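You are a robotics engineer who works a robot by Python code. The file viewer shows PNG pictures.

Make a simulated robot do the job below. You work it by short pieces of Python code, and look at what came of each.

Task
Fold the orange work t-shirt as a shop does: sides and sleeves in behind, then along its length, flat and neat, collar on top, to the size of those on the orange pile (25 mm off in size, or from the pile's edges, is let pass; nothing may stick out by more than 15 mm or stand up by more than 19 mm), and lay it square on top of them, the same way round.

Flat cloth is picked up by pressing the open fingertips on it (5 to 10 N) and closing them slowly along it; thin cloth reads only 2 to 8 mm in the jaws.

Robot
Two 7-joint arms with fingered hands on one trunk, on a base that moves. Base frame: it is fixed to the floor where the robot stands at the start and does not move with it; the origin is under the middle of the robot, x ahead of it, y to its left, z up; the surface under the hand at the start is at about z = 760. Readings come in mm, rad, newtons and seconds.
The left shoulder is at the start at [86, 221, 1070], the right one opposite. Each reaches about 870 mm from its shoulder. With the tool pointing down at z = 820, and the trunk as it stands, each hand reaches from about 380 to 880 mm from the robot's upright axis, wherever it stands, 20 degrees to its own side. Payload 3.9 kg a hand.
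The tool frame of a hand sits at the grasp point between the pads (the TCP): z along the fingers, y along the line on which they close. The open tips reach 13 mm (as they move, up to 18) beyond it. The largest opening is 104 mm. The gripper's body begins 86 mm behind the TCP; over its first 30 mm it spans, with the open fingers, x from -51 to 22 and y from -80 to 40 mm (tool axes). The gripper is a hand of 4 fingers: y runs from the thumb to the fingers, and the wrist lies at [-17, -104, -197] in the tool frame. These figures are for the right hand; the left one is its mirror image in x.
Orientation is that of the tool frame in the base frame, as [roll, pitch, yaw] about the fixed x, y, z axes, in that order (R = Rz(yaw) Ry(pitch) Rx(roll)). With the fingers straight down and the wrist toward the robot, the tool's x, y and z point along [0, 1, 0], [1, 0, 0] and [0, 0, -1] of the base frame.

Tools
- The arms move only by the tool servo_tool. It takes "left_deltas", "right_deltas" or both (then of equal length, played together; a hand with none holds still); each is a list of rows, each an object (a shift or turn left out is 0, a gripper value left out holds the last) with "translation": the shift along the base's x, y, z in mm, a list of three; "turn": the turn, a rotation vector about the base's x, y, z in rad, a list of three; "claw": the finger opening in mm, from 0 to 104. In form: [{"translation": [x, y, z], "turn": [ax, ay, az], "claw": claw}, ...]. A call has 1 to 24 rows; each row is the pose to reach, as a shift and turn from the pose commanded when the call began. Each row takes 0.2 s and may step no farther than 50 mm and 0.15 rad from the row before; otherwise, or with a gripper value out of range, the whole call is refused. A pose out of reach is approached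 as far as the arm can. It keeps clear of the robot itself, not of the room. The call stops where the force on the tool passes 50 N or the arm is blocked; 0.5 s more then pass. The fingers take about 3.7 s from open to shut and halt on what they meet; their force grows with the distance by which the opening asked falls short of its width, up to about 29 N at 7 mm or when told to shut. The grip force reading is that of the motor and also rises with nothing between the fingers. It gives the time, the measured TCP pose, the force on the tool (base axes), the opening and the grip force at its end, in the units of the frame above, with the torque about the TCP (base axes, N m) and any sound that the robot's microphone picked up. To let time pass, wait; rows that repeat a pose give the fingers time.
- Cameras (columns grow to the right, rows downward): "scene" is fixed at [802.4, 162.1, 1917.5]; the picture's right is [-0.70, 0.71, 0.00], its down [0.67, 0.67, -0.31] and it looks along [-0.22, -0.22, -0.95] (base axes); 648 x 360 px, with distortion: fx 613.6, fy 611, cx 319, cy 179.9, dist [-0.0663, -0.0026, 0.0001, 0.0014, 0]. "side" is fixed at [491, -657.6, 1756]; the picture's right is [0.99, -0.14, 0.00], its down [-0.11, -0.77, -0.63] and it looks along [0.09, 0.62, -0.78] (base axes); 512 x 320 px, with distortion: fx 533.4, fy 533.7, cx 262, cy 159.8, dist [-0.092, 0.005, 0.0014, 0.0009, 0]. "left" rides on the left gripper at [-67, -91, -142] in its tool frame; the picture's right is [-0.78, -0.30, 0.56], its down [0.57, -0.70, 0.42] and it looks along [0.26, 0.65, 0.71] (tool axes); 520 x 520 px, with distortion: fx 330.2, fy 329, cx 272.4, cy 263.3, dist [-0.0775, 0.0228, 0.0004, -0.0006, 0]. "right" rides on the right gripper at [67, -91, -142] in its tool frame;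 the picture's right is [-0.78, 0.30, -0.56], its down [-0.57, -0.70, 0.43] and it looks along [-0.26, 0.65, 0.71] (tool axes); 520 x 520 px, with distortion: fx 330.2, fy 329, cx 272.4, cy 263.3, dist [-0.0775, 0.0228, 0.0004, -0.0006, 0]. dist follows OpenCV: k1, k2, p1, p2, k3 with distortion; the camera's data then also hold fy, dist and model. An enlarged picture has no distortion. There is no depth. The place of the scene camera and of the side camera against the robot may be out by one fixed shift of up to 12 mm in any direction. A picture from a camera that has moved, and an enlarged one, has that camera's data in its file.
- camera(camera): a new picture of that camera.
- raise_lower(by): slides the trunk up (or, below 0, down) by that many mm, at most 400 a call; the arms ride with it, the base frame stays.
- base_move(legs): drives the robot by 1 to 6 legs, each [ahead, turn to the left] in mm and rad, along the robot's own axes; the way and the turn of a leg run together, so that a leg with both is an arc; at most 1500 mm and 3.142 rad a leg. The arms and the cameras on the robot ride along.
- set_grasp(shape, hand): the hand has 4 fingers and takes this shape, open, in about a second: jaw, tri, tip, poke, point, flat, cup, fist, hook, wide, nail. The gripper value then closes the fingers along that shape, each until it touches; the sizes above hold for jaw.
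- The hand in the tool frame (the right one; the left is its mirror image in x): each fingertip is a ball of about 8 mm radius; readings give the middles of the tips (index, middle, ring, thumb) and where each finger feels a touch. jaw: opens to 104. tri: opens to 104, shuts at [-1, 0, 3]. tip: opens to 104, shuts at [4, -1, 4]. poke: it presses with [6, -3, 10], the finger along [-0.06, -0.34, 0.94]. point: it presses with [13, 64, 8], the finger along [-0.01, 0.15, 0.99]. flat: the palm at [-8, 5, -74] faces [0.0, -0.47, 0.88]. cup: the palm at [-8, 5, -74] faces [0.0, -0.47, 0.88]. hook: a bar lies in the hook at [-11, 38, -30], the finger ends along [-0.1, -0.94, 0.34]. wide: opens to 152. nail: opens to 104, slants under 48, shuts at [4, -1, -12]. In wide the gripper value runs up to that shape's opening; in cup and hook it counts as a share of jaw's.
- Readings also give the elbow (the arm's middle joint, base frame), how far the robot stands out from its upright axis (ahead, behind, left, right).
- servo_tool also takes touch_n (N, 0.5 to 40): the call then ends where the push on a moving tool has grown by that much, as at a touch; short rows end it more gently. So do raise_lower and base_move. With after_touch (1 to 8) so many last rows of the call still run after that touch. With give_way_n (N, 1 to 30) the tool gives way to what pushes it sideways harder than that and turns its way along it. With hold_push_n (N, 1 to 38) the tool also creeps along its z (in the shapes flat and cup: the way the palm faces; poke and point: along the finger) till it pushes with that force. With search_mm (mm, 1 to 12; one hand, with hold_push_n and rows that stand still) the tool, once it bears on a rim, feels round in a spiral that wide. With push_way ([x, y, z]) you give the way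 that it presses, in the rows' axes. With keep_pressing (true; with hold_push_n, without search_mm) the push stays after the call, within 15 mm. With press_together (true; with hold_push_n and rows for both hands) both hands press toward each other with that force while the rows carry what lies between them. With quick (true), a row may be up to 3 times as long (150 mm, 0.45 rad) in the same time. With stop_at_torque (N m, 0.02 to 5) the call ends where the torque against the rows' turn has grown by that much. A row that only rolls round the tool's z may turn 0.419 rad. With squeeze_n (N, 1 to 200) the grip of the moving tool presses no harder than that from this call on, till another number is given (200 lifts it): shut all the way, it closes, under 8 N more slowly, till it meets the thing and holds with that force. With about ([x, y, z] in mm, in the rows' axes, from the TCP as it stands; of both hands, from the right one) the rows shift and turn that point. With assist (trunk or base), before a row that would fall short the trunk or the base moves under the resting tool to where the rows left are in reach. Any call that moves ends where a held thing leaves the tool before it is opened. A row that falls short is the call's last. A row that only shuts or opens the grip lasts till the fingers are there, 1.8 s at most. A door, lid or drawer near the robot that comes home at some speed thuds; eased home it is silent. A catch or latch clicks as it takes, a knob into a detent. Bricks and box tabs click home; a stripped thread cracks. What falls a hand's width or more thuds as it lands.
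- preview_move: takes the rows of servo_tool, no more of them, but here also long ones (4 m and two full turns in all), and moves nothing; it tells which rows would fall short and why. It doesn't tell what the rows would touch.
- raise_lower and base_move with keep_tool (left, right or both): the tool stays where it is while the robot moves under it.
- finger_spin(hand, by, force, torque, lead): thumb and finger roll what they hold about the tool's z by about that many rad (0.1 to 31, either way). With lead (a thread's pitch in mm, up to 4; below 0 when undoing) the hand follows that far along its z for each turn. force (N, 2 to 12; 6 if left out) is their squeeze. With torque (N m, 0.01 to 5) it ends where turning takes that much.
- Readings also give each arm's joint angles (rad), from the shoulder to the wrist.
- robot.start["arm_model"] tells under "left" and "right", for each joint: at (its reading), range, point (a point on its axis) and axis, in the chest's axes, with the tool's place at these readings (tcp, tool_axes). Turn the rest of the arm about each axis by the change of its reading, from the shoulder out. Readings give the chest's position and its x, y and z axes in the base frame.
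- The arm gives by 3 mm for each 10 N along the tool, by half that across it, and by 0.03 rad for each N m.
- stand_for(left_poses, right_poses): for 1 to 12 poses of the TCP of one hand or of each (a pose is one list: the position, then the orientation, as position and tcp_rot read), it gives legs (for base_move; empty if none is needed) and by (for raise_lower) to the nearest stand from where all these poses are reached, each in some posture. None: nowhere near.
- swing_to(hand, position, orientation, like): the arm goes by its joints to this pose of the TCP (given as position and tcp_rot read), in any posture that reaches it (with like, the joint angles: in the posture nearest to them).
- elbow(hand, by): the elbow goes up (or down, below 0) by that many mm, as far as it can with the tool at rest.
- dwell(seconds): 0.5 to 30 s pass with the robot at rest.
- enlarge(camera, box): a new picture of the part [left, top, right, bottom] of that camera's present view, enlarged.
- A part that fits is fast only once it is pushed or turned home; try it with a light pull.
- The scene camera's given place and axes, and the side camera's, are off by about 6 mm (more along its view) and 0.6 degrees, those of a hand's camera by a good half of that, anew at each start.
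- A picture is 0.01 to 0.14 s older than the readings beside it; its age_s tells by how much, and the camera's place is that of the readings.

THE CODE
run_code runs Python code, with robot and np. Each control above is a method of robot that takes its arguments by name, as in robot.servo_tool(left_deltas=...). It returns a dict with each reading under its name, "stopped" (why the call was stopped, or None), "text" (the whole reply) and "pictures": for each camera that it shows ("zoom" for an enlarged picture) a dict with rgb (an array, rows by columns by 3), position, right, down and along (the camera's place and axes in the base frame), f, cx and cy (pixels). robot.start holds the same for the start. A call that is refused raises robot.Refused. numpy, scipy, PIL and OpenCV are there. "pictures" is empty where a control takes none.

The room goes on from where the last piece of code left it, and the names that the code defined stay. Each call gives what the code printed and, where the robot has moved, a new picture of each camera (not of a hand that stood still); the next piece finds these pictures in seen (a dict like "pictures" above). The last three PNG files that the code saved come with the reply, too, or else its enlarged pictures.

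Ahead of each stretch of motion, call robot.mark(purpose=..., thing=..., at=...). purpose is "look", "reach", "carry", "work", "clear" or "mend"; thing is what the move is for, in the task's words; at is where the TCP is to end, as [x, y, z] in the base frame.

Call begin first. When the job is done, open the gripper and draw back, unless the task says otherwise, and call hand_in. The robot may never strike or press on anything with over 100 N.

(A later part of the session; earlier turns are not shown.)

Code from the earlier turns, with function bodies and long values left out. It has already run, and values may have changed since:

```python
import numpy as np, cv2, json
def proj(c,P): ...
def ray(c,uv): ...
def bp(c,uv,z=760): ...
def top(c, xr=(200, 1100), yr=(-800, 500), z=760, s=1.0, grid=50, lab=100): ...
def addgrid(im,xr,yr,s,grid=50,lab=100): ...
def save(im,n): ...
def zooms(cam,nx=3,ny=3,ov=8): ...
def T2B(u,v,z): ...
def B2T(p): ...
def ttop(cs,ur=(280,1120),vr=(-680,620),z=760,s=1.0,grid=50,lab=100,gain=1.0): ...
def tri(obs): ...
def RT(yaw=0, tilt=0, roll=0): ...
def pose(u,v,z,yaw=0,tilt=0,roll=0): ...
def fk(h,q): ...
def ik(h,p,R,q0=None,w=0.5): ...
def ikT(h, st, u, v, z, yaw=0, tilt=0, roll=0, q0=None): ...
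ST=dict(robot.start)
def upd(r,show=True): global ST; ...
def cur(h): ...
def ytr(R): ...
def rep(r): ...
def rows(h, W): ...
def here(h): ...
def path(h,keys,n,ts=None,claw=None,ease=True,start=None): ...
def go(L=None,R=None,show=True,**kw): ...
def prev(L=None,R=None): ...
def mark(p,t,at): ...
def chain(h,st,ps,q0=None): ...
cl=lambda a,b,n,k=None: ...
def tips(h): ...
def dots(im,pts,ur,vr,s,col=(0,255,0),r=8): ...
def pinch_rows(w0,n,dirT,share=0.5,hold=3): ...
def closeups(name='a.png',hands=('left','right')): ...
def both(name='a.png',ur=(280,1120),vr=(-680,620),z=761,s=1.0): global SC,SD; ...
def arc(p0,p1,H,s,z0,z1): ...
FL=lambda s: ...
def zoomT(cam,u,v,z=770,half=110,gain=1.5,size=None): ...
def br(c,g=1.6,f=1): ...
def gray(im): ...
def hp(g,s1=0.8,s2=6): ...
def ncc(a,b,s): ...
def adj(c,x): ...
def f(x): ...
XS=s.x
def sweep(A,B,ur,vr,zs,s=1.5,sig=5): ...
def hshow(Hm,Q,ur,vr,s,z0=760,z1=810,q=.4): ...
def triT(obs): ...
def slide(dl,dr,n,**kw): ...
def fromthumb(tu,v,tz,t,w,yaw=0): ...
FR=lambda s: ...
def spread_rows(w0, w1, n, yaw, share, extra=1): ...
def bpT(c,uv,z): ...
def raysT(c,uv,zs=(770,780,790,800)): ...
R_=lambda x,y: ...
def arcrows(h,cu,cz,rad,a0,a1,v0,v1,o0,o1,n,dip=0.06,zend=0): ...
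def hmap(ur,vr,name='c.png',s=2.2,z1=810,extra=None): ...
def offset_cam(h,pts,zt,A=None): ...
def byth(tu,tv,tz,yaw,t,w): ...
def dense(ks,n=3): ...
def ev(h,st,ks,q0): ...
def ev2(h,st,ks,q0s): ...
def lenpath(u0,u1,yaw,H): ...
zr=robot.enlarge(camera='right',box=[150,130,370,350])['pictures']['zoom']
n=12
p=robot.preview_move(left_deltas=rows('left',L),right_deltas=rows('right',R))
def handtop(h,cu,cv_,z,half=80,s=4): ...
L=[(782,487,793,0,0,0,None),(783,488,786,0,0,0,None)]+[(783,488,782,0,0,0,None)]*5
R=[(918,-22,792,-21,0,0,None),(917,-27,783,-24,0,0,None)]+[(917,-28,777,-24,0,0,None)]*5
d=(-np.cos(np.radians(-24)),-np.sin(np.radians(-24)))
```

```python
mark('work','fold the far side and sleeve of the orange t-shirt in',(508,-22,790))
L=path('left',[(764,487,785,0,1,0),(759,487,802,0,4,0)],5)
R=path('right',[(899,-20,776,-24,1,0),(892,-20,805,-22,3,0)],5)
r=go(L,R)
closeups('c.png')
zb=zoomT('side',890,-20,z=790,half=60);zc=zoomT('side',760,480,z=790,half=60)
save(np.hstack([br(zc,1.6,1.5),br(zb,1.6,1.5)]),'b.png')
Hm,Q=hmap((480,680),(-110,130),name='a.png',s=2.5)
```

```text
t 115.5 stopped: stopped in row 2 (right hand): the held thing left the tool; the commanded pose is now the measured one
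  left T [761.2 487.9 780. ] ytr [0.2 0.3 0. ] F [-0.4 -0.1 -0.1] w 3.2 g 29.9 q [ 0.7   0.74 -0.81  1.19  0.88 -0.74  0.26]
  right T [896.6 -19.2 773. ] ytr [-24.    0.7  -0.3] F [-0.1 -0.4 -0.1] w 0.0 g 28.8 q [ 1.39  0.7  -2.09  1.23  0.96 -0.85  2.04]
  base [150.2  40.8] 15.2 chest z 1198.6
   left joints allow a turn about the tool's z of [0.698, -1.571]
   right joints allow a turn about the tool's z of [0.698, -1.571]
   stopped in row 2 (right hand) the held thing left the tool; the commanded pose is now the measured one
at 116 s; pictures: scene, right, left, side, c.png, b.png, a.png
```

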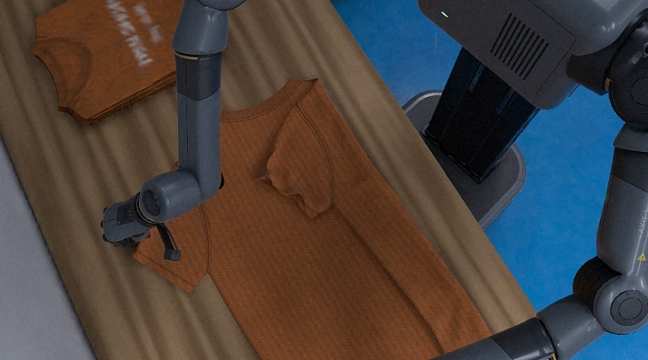

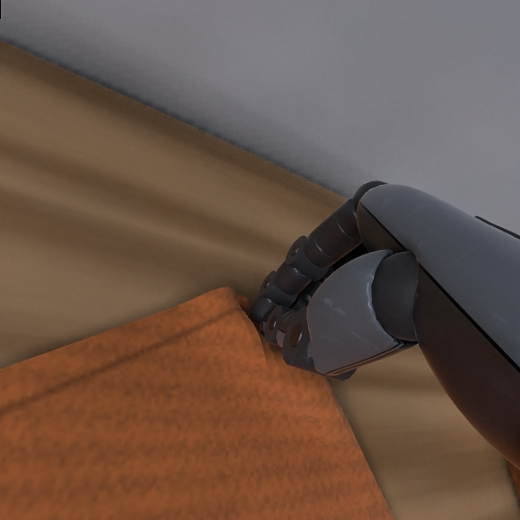

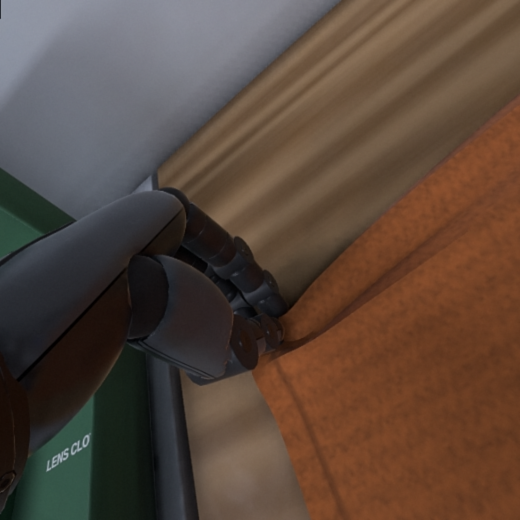

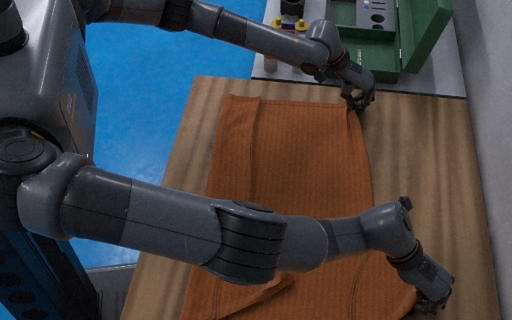

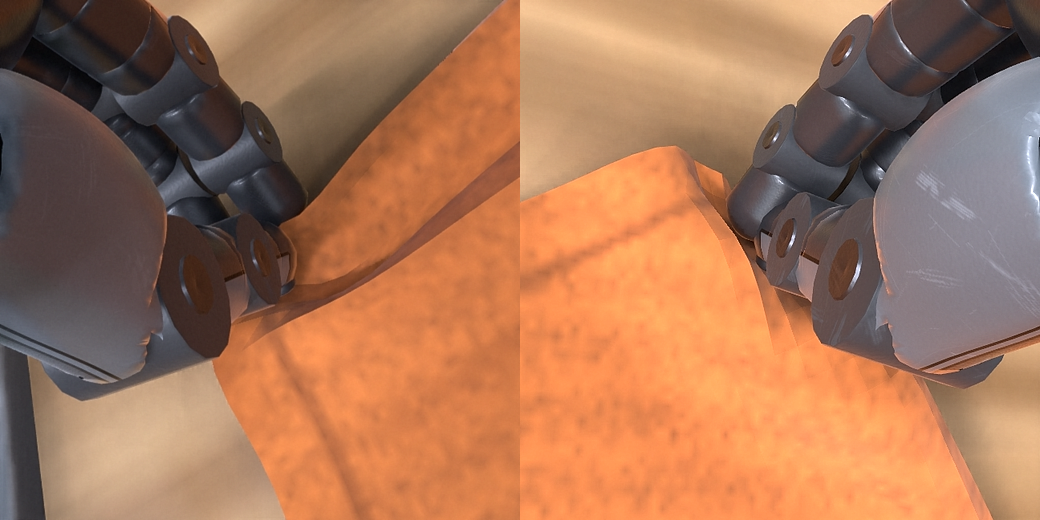

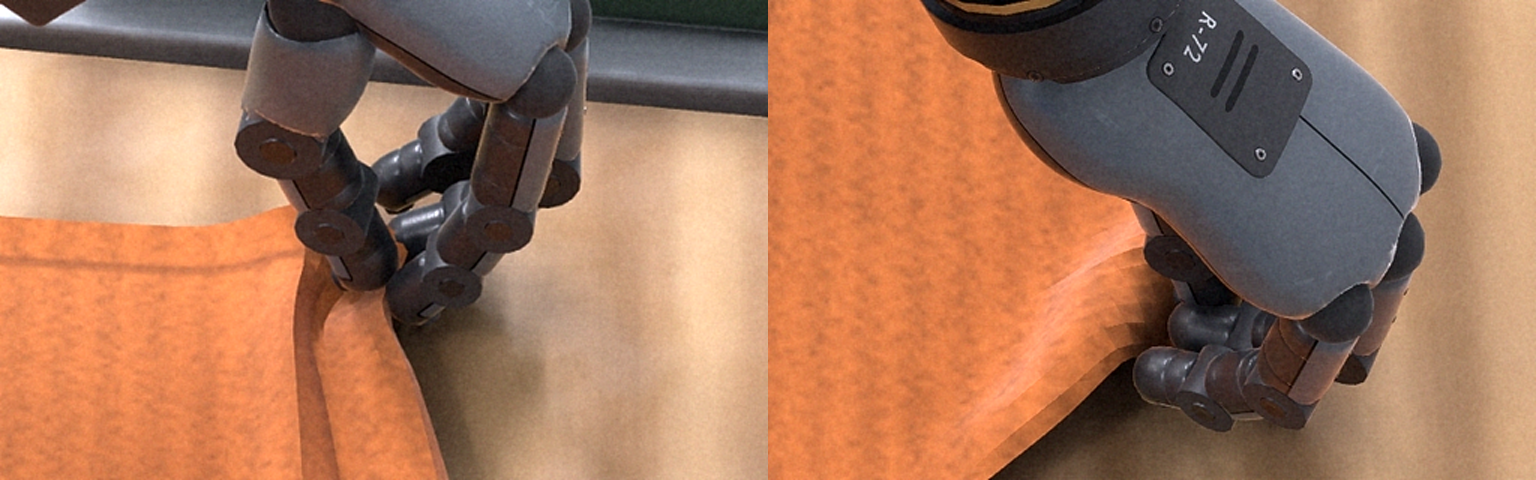

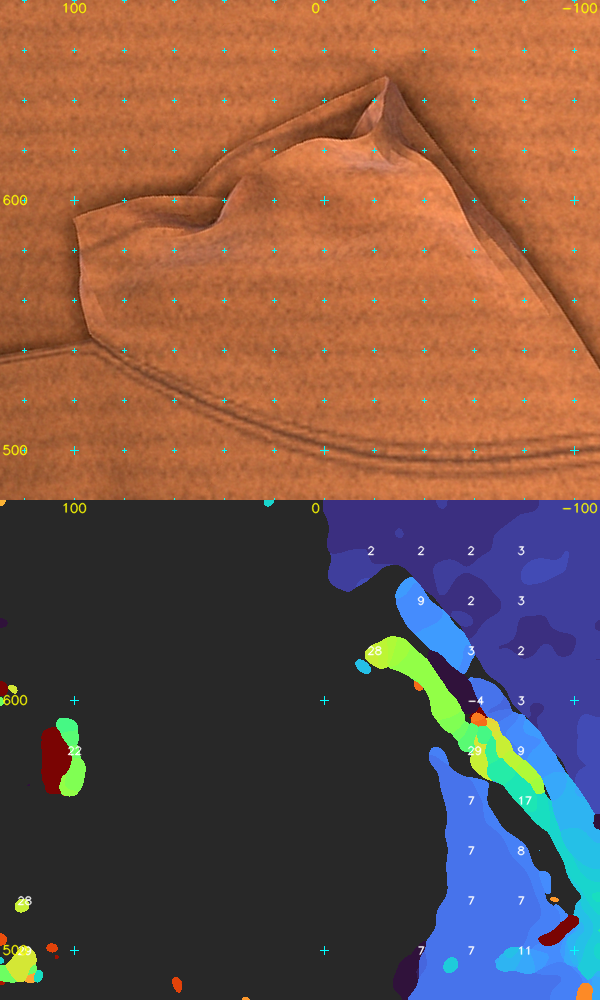

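```python
mark('mend','far sleeve of the orange t-shirt',(890,-17,790))
R=[(897,-19.5,779,-24,1,0,4),(897,-19.5,787,-24,2,0,9),(896,-19,793,-24,3,0,14),(895,-18.5,796,-24,4,0,19),(893,-18,796,-24,4,0,24),(891,-17,796,-24,4,0,29),(890,-17,796,-24,4,0,34),(890,-17,796,-24,4,0,34)]
r=go(None,R)
a=handtop('right',895,-15,760,half=60,s=5)
zb=zoomT('side',895,-20,z=775,half=50)
zr=robot.enlarge(camera='right',box=[170,260,350,440])['pictures']['zoom']
save(np.hstack([a,cv2.resize(br(zr,1.5),(600,600))]),'a.png');save(br(zb,1.6,2),'b.png')
```

```text
t 117.7 stopped: None
  left T [762.3 487.5 779.7] ytr [0.1 0.3 0. ] F [-0.3 -0.2  0.3] w 0.4 g 29.0 q [ 0.7   0.74 -0.81  1.19  0.88 -0.74  0.25]
  right T [890.6 -17.5 796.1] ytr [-23.8   3.9  -0.2] F [ 0.1 -0.4  0. ] w 32.4 g 0.1 q [ 1.43  0.75 -2.09  1.35  0.87 -0.92  2.12]
  base [150.2  40.8] 15.2 chest z 1198.6
   right joints allow a turn about the tool's z of [0.873, -1.92]
at 118 s; pictures: scene, right, side, a.png, b.png
```

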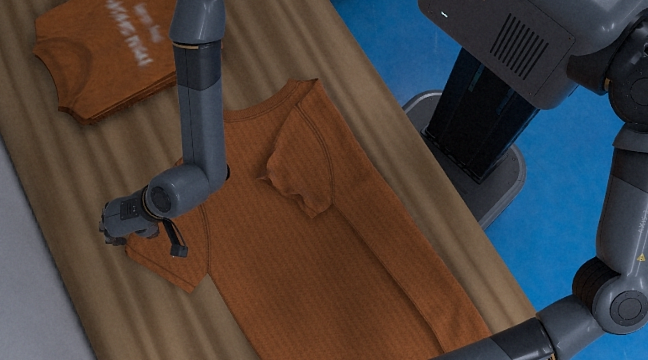

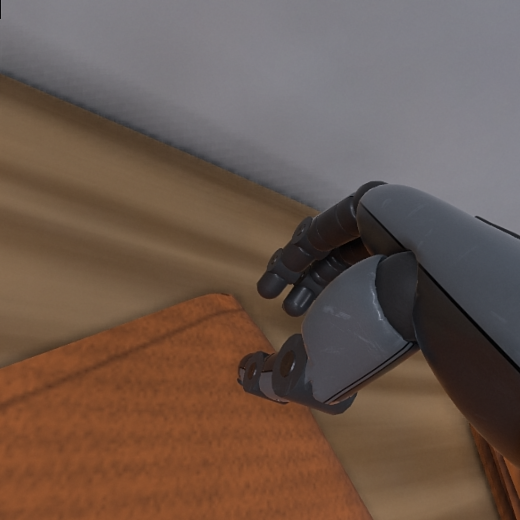

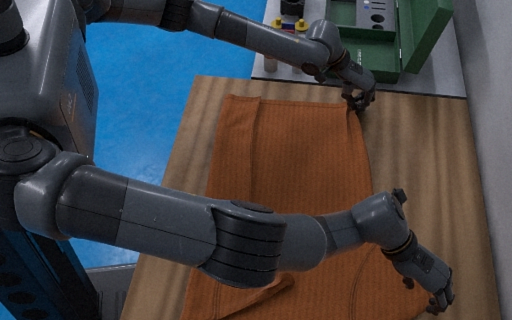

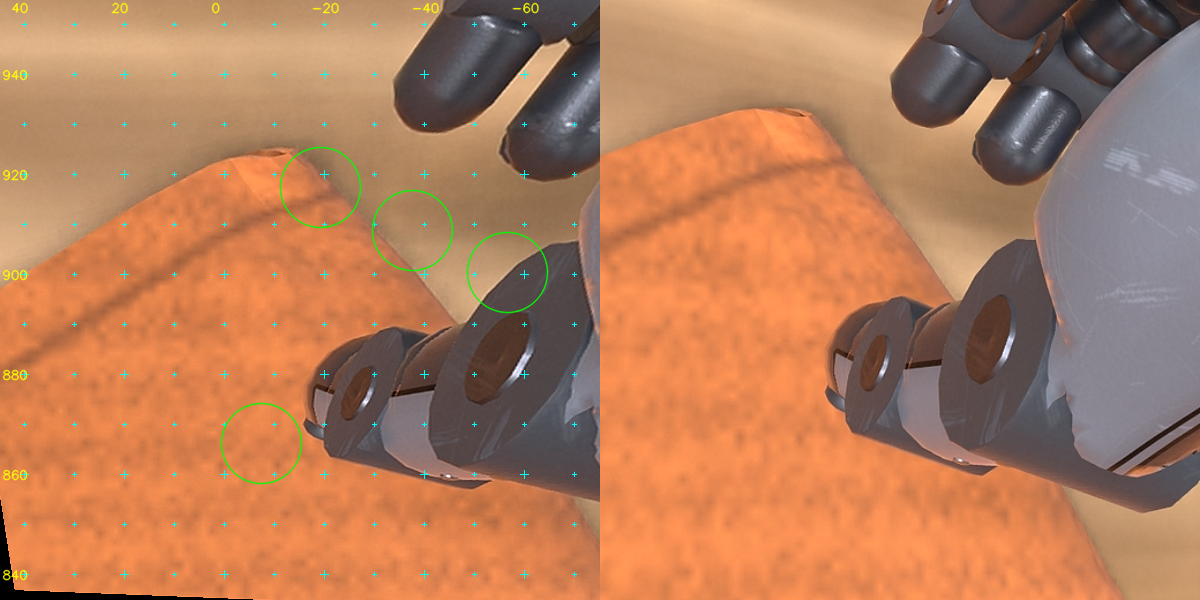

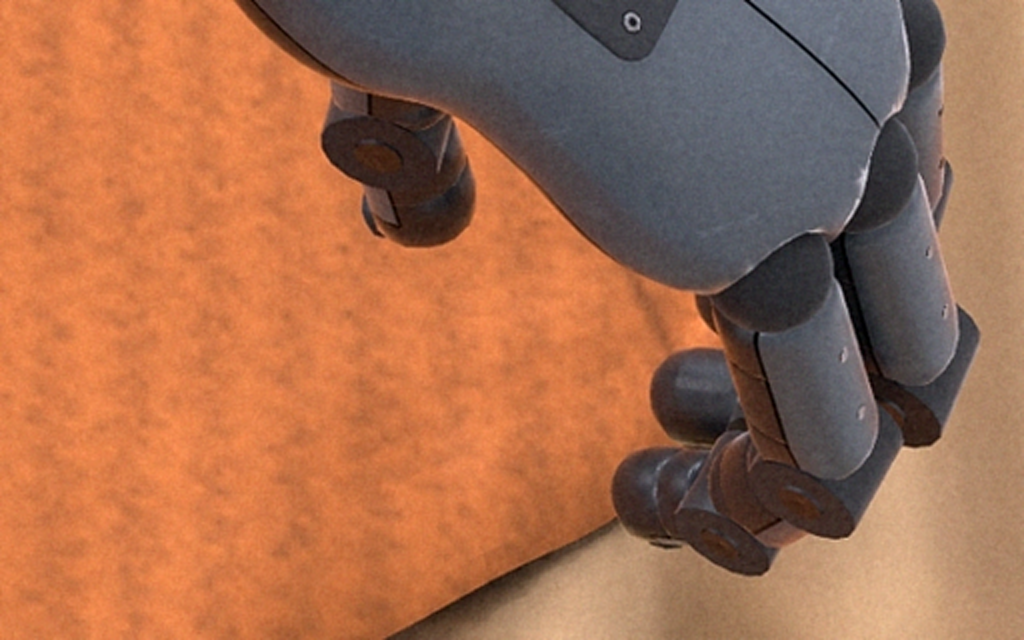

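```python
ims=[]
for h in ('left','right'):
    c=robot.enlarge(camera=h,box=[215,255,335,375] if h=='left' else [225,265,345,385])['pictures']['zoom'];im=br(c,1.8,1.5)
    for t in tips(h):
        p=T2B(*t);uv=proj(c,p)*1.5+0.25;d=(p-c['position'])@c['along']
        cv2.circle(im,(int(uv[0]),int(uv[1])),int(8*c['f']/d*1.5),(0,255,0),1,cv2.LINE_AA)
    ims.append(im);print(h,c['f']*1.5/d)
save(np.hstack(ims),'a.png')
zc=zoomT('side',760,480,z=780,half=45);save(br(zc,1.6,2),'b.png')
print(ST['left_fingertips'],ST.get('left_touch'))
```

```text
left 11.980763657670504
right 12.904649999831848
[[-7.4, 8.9, 3.9], [10.4, 7.9, 3.7], [30.4, 2.1, 0.8], [0.6, -2.9, 0.2]] [[-12.1, 10.5, 12.9], None, None, None]
at 118 s; pictures: a.png, b.png
```

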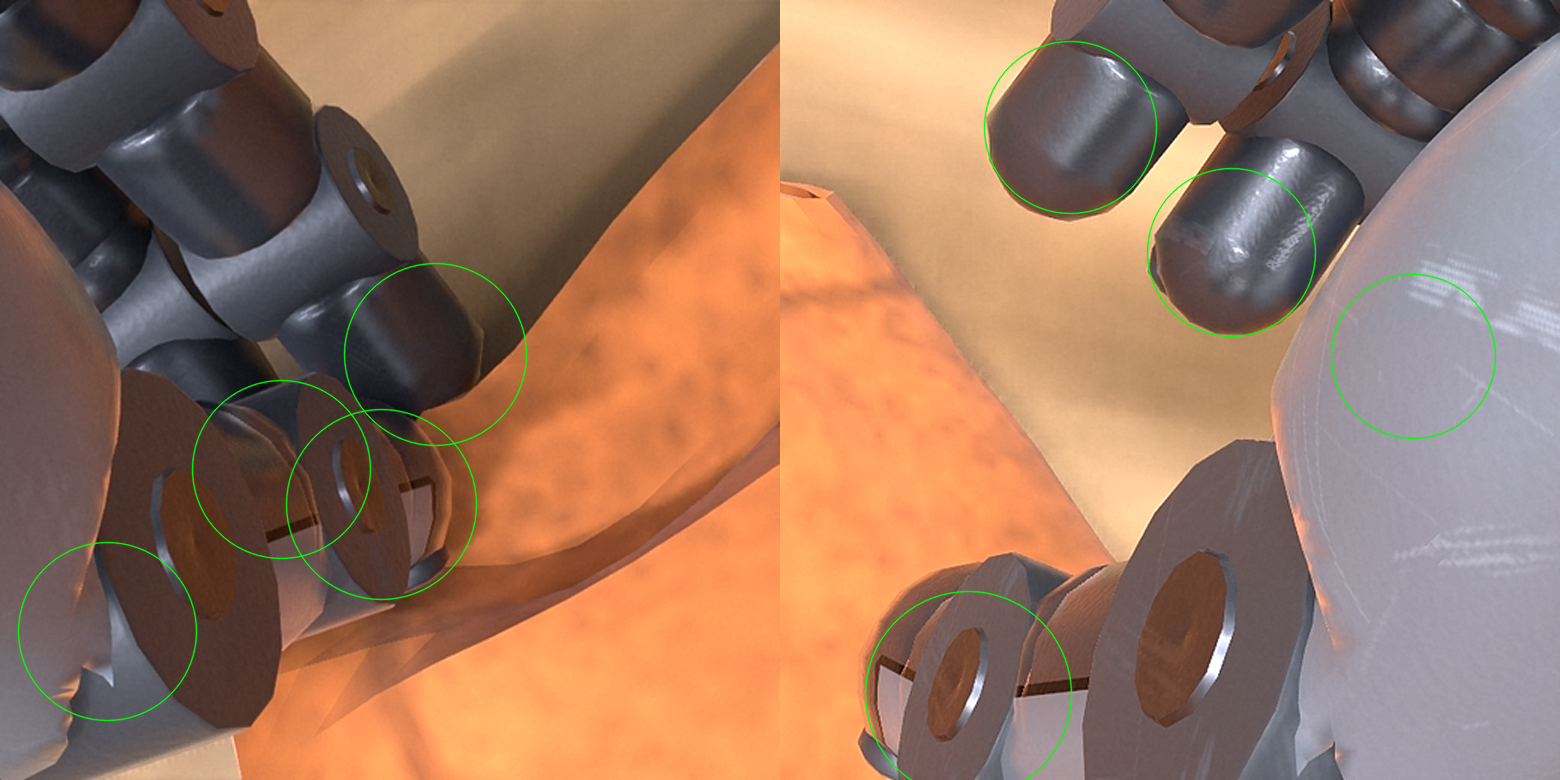

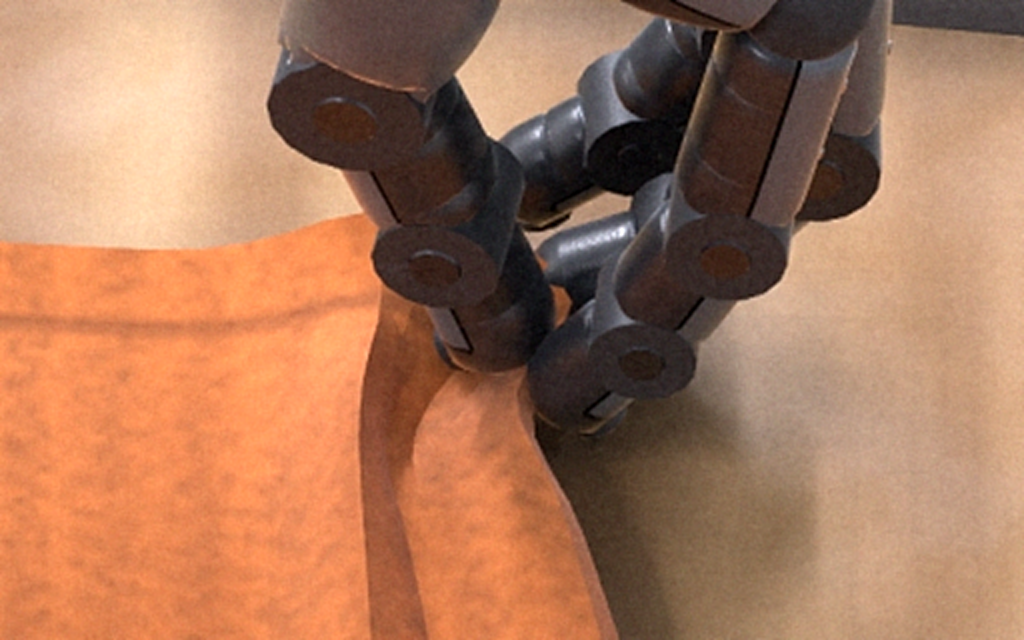

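```python
mark('mend','far sleeve of the orange t-shirt',(890,-16,766))
L=path('left',[(758,487,800,0,3,0)],6)
R=path('right',[(890,-16,772,-26,5,0)],6)
r=go(L,R)
zc=zoomT('side',760,480,z=790,half=45);save(br(zc,1.6,2),'b.png')
closeups('c.png')
```

```text
t 119.3 stopped: None
  left T [757.9 487.4 800.1] ytr [0.2 3.  0.2] F [-0.4 -0.4  0.1] w 0.4 g 28.9 q [ 0.65  0.79 -0.78  1.31  0.83 -0.74  0.31]
  right T [889.5 -15.7 772.3] ytr [-26.3   5.   -0.1] F [ 0.2 -0.6  0. ] w 32.4 g 0.2 q [ 1.38  0.69 -2.09  1.28  0.84 -0.94  2.17]
  base [150.2  40.8] 15.2 chest z 1198.6
   left joints allow a turn about the tool's z of [0.873, -1.745]
   right joints allow a turn about the tool's z of [0.873, -1.92]
at 119 s; pictures: scene, right, left, side, b.png, c.png
```

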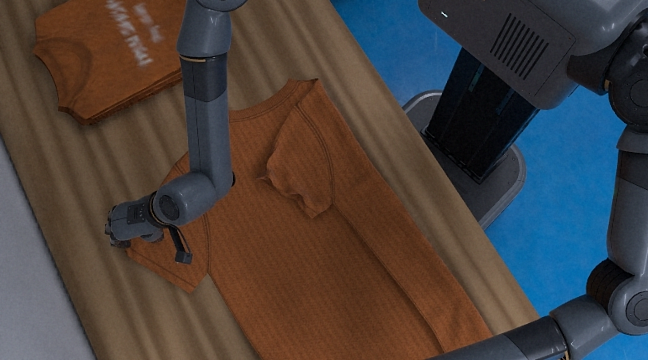

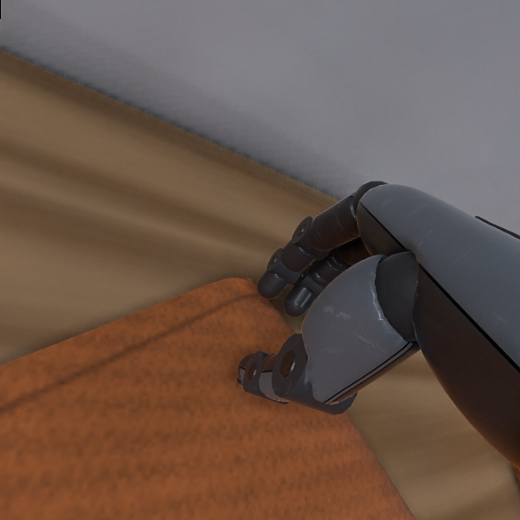

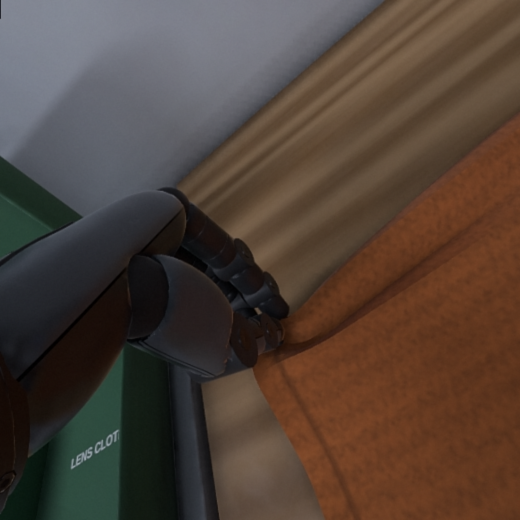

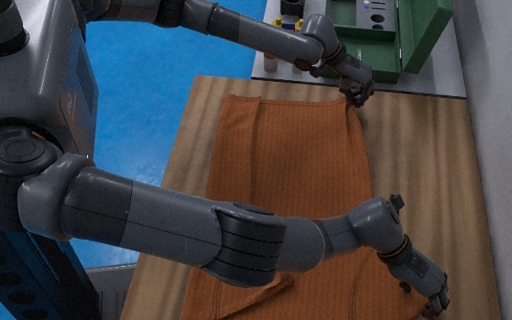

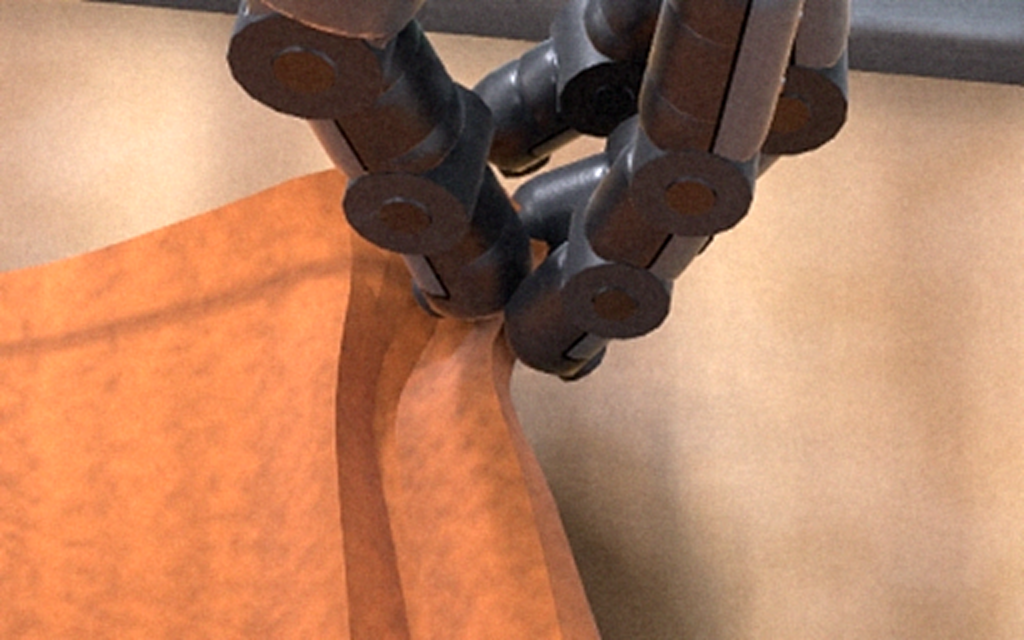

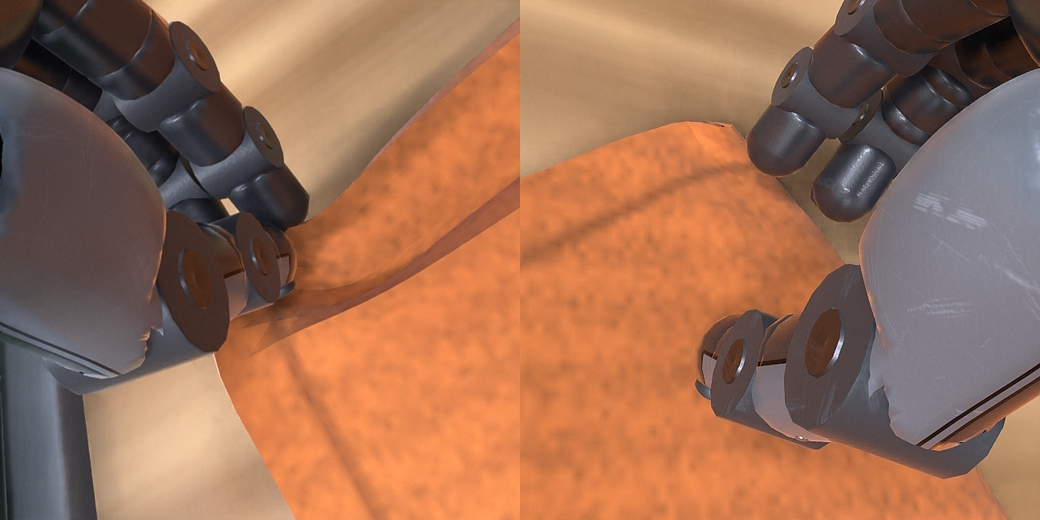

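```python
mark('work','pinch up the far sleeve of the orange t-shirt',(876,-7,765))
R=[(889,-13,770,-26,4,0,None)]+[(888.5,-12.5,768,-26,4,0,None)]*4
go(None,R,hold_push_n=7)
print(tips('right'))
d=(-np.cos(np.radians(-26)),-np.sin(np.radians(-26)))
rw=pinch_rows(33,9,d,0.5)
ax=-RT(-26,0,0)[:,0]
for i,x in enumerate(rw): 
    rw[i]=dict(x);rw[i]['turn']=[float(k) for k in ax*np.radians(5)*min(1,(i+1)/9)]
r=upd(robot.servo_tool(right_deltas=rw,hold_push_n=7))
print(tips('right'))
closeups('c.png',('right',))
zb=zoomT('side',885,-10,z=775,half=50);save(br(zb,1.6,2),'b.png')
```

```text
t 120.9 stopped: None
  left T [757.1 487.1 800.6] ytr [0.2 3.  0.1] F [-0.4 -0.   0.2] w 0.4 g 29.4 q [ 0.65  0.79 -0.78  1.3   0.83 -0.74  0.31]
  right T [889.6 -13.1 768. ] ytr [-25.8   3.9   0.1] F [-0.6 -2.5  8.1] w 32.0 g 0.1 q [ 1.36  0.68 -2.08  1.25  0.86 -0.92  2.14]
  base [150.2  40.8] 15.2 chest z 1198.6
   left_mean force [-0.61, -0.05, 0.09]
   right_mean force [-1.14, -1.68, 8.42]
   right joints allow a turn about the tool's z of [0.698, -1.745]
[[916.43140139 -15.66861016 766.4216228 ]
 [907.16954312 -33.73735089 765.84839505]
 [898.14620132 -52.37378255 768.81364676]
 [867.5695801   -2.3442796  763.03272387]]
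t 123.3 stopped: stopped in row 10 (right hand): the held thing left the tool; the commanded pose is now the measured one
  left T [757.2 487.4 800.5] ytr [0.2 3.  0.1] F [-0.3 -0.3  0.2] w 0.4 g 28.9 q [ 0.65  0.79 -0.78  1.3   0.83 -0.74  0.31]
  right T [878.2  -6.9 765.4] ytr [-26.1   9.    0.6] F [ 0.6 -1.1  5.5] w 0.0 g 0.1 q [ 1.35  0.68 -2.09  1.31  0.72 -1.    2.29]
  base [150.2  40.8] 15.2 chest z 1198.6
   right joints allow a turn about the tool's z of [0.873, -2.094]
   stopped in row 10 (right hand) the held thing left the tool; the commanded pose is now the measured one
[[890.85780012  -3.8605733  763.24515885]
 [881.8053914  -20.79852303 762.41464369]
 [869.80121014 -35.56191519 765.16998105]
 [876.22665938  -6.18007397 763.04606766]]
at 124 s; pictures: scene, right, side, c.png, b.png
```

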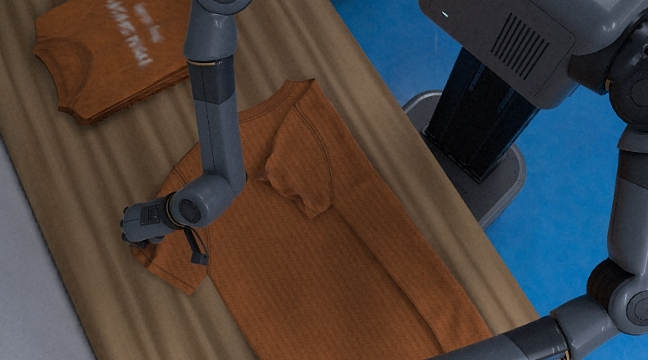

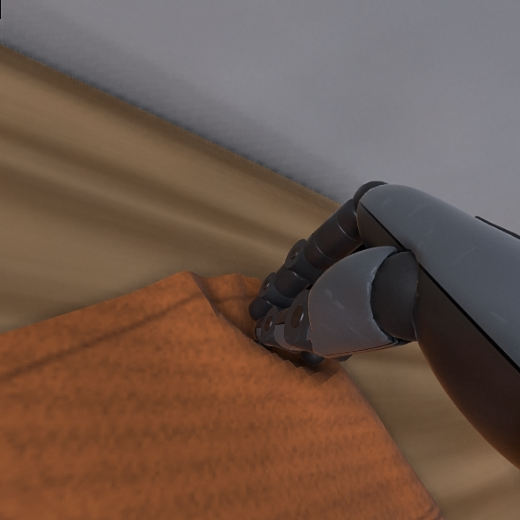

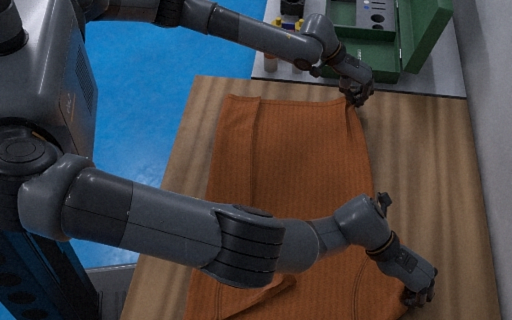

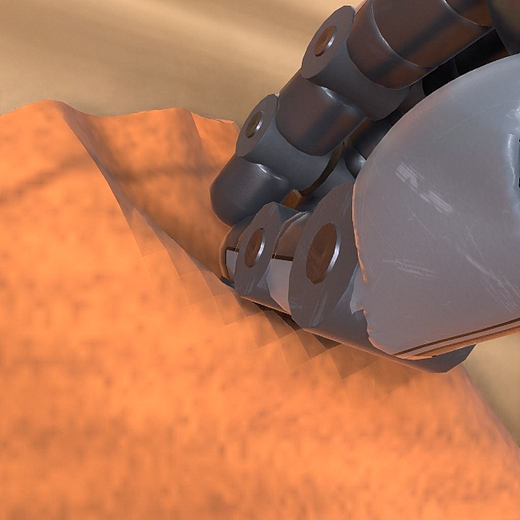

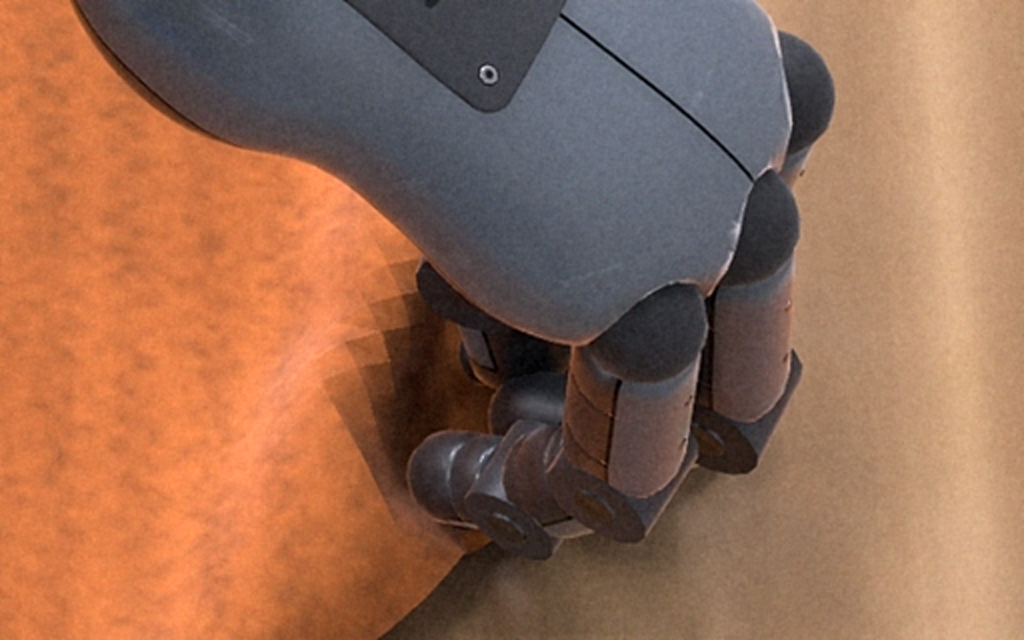

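```python
mark('mend','far sleeve of the orange t-shirt',(884,-10,775))
R=[(878,-7,772,-26,8,0,5),(878,-7,781,-26,7,0,10),(879,-7,789,-26,6,0,15),(880,-8,793,-26,5,0,20),(881,-8,793,-26,4,0,26),(882,-9,793,-26,3,0,31),(883,-9,791,-26,2,0,37),(884,-10,787,-26,2,0,42),(884,-10,782,-26,2,0,48),(884,-10,779,-26,2,0,48)]
r=go(None,R)
a=handtop('right',895,-10,758,half=60,s=5)
zr=robot.enlarge(camera='right',box=[170,240,350,420])['pictures']['zoom']
save(np.hstack([a,cv2.resize(br(zr,1.5),(600,600))]),'a.png')
```

```text
t 126.0 stopped: None
  left T [757.9 487.8 799.8] ytr [0.2 3.  0.1] F [-0.5 -0.2  0. ] w 0.4 g 29.2 q [ 0.65  0.79 -0.78  1.3   0.83 -0.73  0.31]
  right T [883.7  -9.3 775.7] ytr [-26.    1.6  -0.1] F [-0.1 -0.1  0.1] w 46.4 g 0.0 q [ 1.38  0.7  -2.05  1.29  0.91 -0.93  2.1 ]
  base [150.2  40.8] 15.2 chest z 1199.6
   right joints allow a turn about the tool's z of [0.873, -1.745]
at 126 s; pictures: scene, right, side, a.png
```

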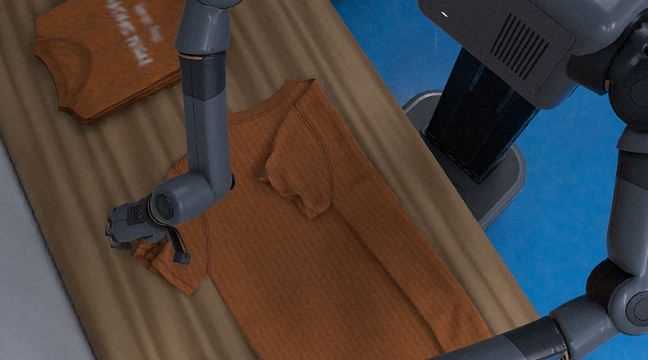

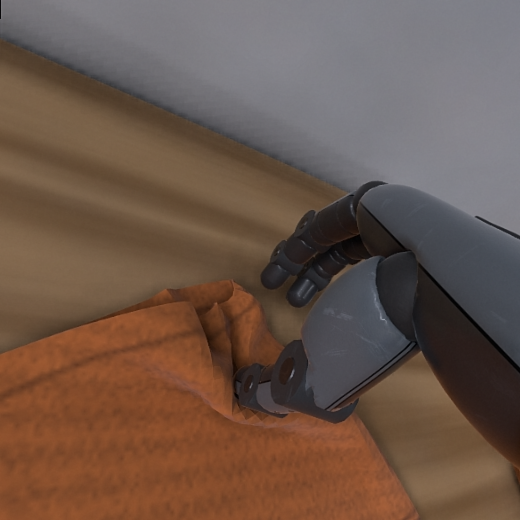

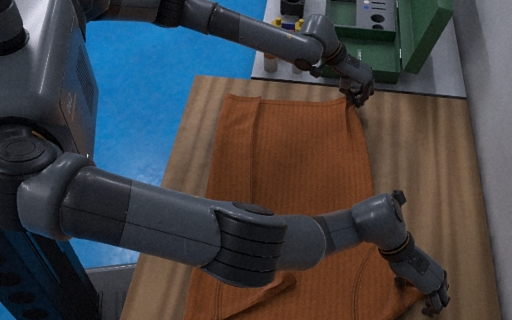

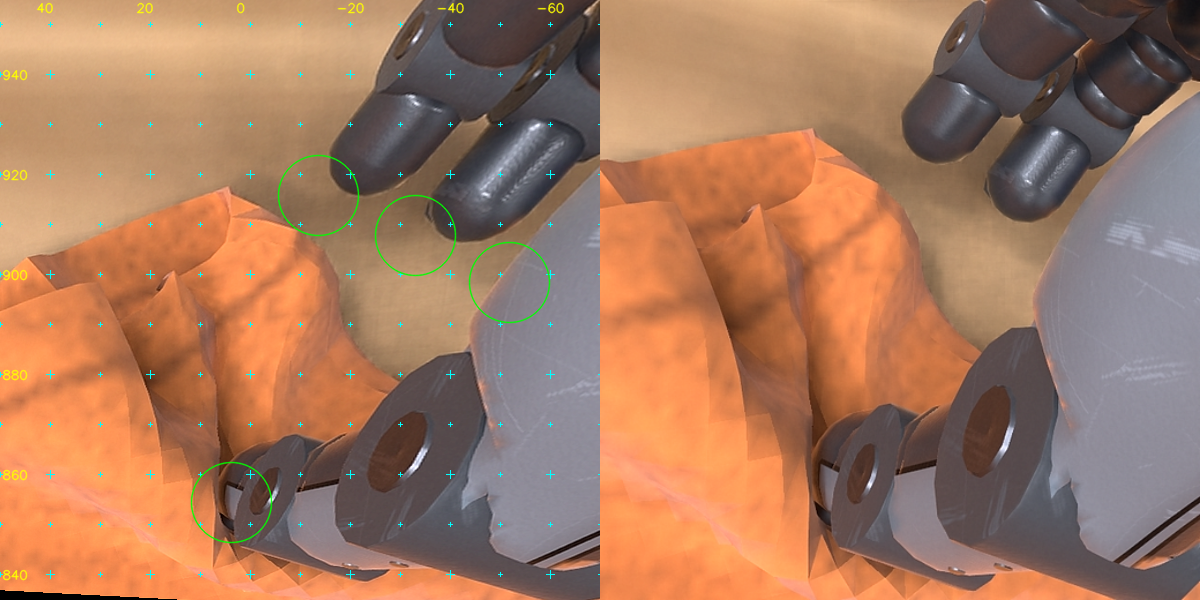

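```python
import inspect
print(here('left'),here('right'))
print(tips('right'))
```

```text
[7.57852353e+02 4.87764443e+02 7.99800000e+02 1.79551591e-01
 3.01333105e+00 1.14750221e-01] [ 8.83661015e+02 -9.25364584e+00  7.75700000e+02 -2.59954247e+01
  1.58093943e+00 -1.14635195e-01]
[[915.95204451 -13.77237081 772.33391026]
 [907.8177422  -33.16882685 772.70890235]
 [898.52631663 -51.99368486 776.34952477]
 [854.58886275   3.69242683 771.82325575]]
at 126 s; pictures: none, as the robot has not moved
```

```python
both(ur=(300,1080),vr=(-350,620),s=1.1)
save(handtop('right',890,20,768,half=90,s=4),'c.png')
```

```text
at 126 s; pictures: a.png, b.png, c.png
```

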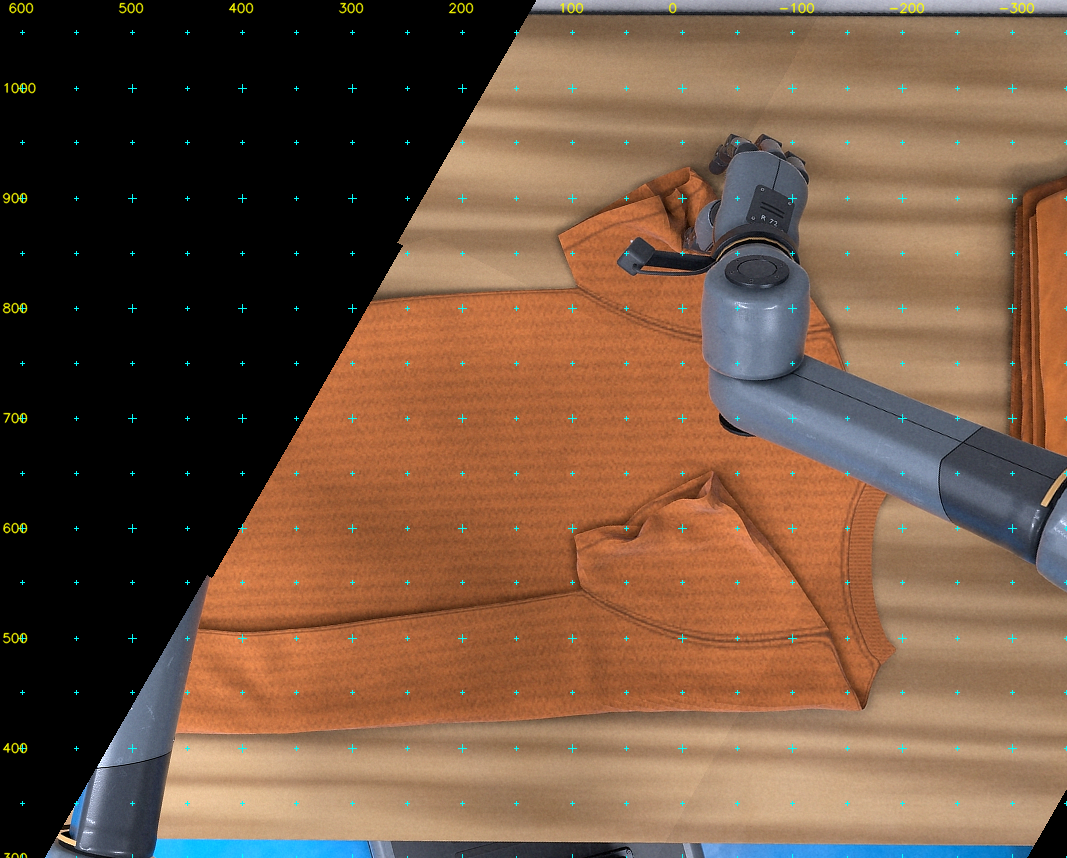

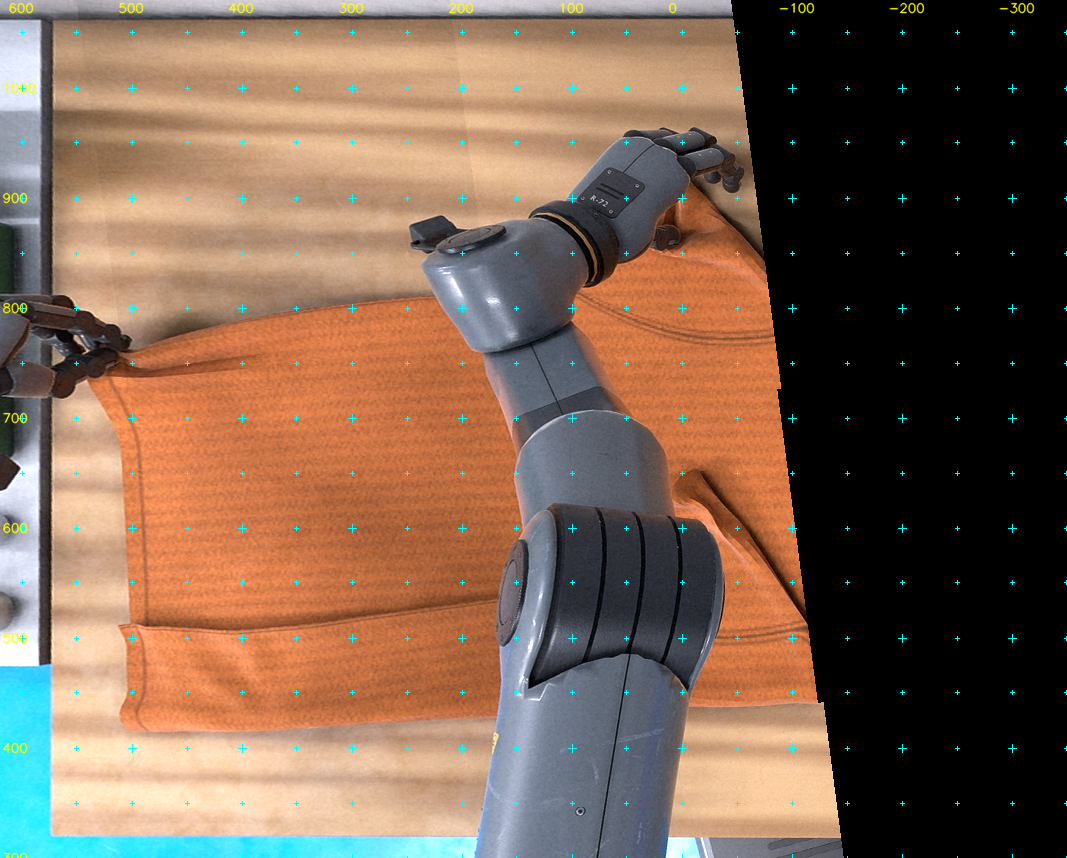

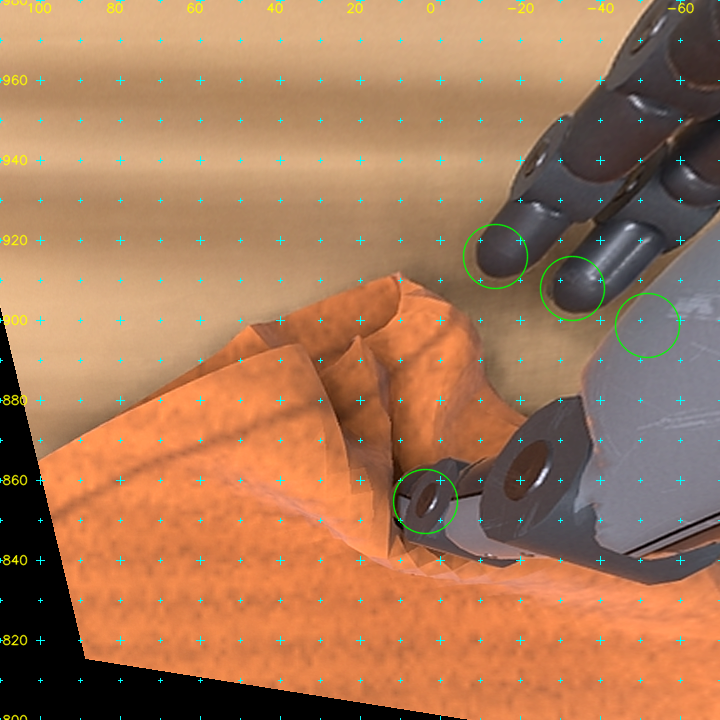

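```python
c1=zoomT('scene',890,10,z=770,half=75);c2=zoomT('side',890,-10,z=770,half=75)
c3=robot.enlarge(camera='right',box=[120,180,400,460])['pictures']['zoom']
print(c1['rgb'].shape,c2['rgb'].shape,c3['rgb'].shape)
save(np.clip(c1['rgb']*1.5,0,255).astype(np.uint8),'a.png');save(np.clip(c2['rgb']*1.5,0,255).astype(np.uint8),'b.png');save(np.clip(c3['rgb']*1.5,0,255).astype(np.uint8),'c.png')
print({k:v for k,v in ST.items() if k.startswith('right') and 'joint' not in k})
```

```text
(359, 648, 3) (320, 512, 3) (520, 520, 3)
{'right_position': [849.9, -242.1, 775.7], 'right_tcp_rot': [3.114, 0.002, 0.85], 'right_force': [-0.1, -0.1, 0.1], 'right_moment': [0.01, -0.01, 0.02], 'right_gripper_width': 46.4, 'right_grasp_force': 0.0, 'right_shape': 'jaw', 'right_fingertips': [[10.1, 30.9, 4.2], [-10.9, 32.1, 3.9], [-31.9, 32.1, 0.3], [-1.1, -31.9, 3.0]], 'right_elbow': [511.9, -323.9, 1179.0], 'right_mean force': [-1.14, -1.68, 8.42]}
at 126 s; pictures: a.png, b.png, c.png
```

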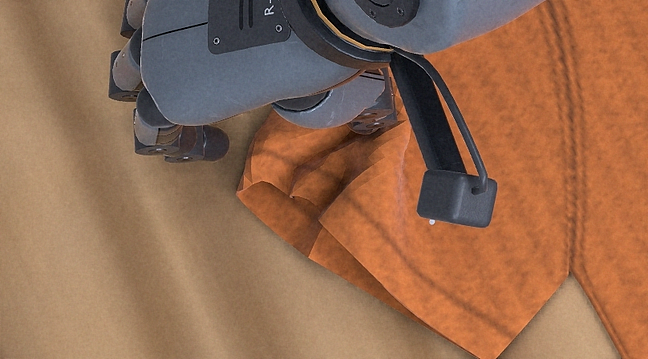

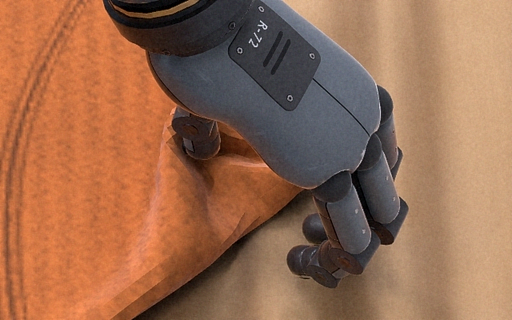

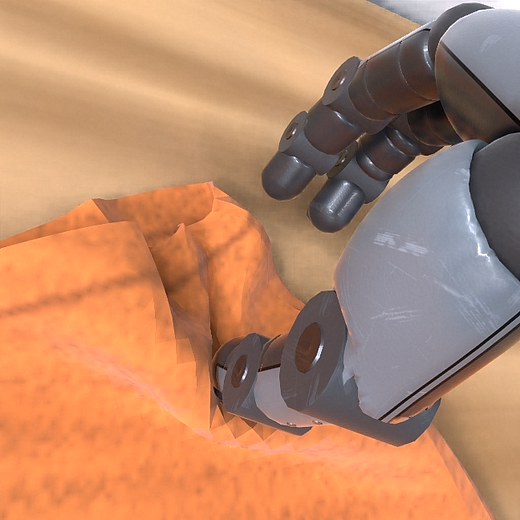

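```python
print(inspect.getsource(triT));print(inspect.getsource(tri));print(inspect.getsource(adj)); print(XS)
for nm,a,b in [('B',(236,192),(213,183)),('r1',(293,197),(182,223)),('r2',(318,218),(137,222)),('low',(308,256),(95,199))]:
    try: print(nm,triT([c1,c3],[a,b]))
    except Exception as e: print(e)
# index finger tip to compare
print(triT([c1,c3],[(213,143),(281,181)]))
```

```text
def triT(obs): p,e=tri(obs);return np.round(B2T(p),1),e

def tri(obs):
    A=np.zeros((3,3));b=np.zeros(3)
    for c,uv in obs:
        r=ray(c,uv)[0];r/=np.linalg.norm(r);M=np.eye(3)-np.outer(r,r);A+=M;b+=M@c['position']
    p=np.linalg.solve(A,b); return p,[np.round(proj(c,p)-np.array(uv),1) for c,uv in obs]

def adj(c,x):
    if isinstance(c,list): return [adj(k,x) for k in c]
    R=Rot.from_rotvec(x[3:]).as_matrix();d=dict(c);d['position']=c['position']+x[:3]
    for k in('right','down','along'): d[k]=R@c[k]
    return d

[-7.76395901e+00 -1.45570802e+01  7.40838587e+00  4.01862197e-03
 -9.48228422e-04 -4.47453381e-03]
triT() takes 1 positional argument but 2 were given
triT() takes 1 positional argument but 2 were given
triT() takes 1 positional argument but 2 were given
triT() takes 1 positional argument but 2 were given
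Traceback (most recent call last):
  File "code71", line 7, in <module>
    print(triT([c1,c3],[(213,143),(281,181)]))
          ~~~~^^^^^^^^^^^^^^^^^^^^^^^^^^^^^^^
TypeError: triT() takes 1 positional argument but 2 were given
at 126 s; pictures: none, as the robot has not moved
```

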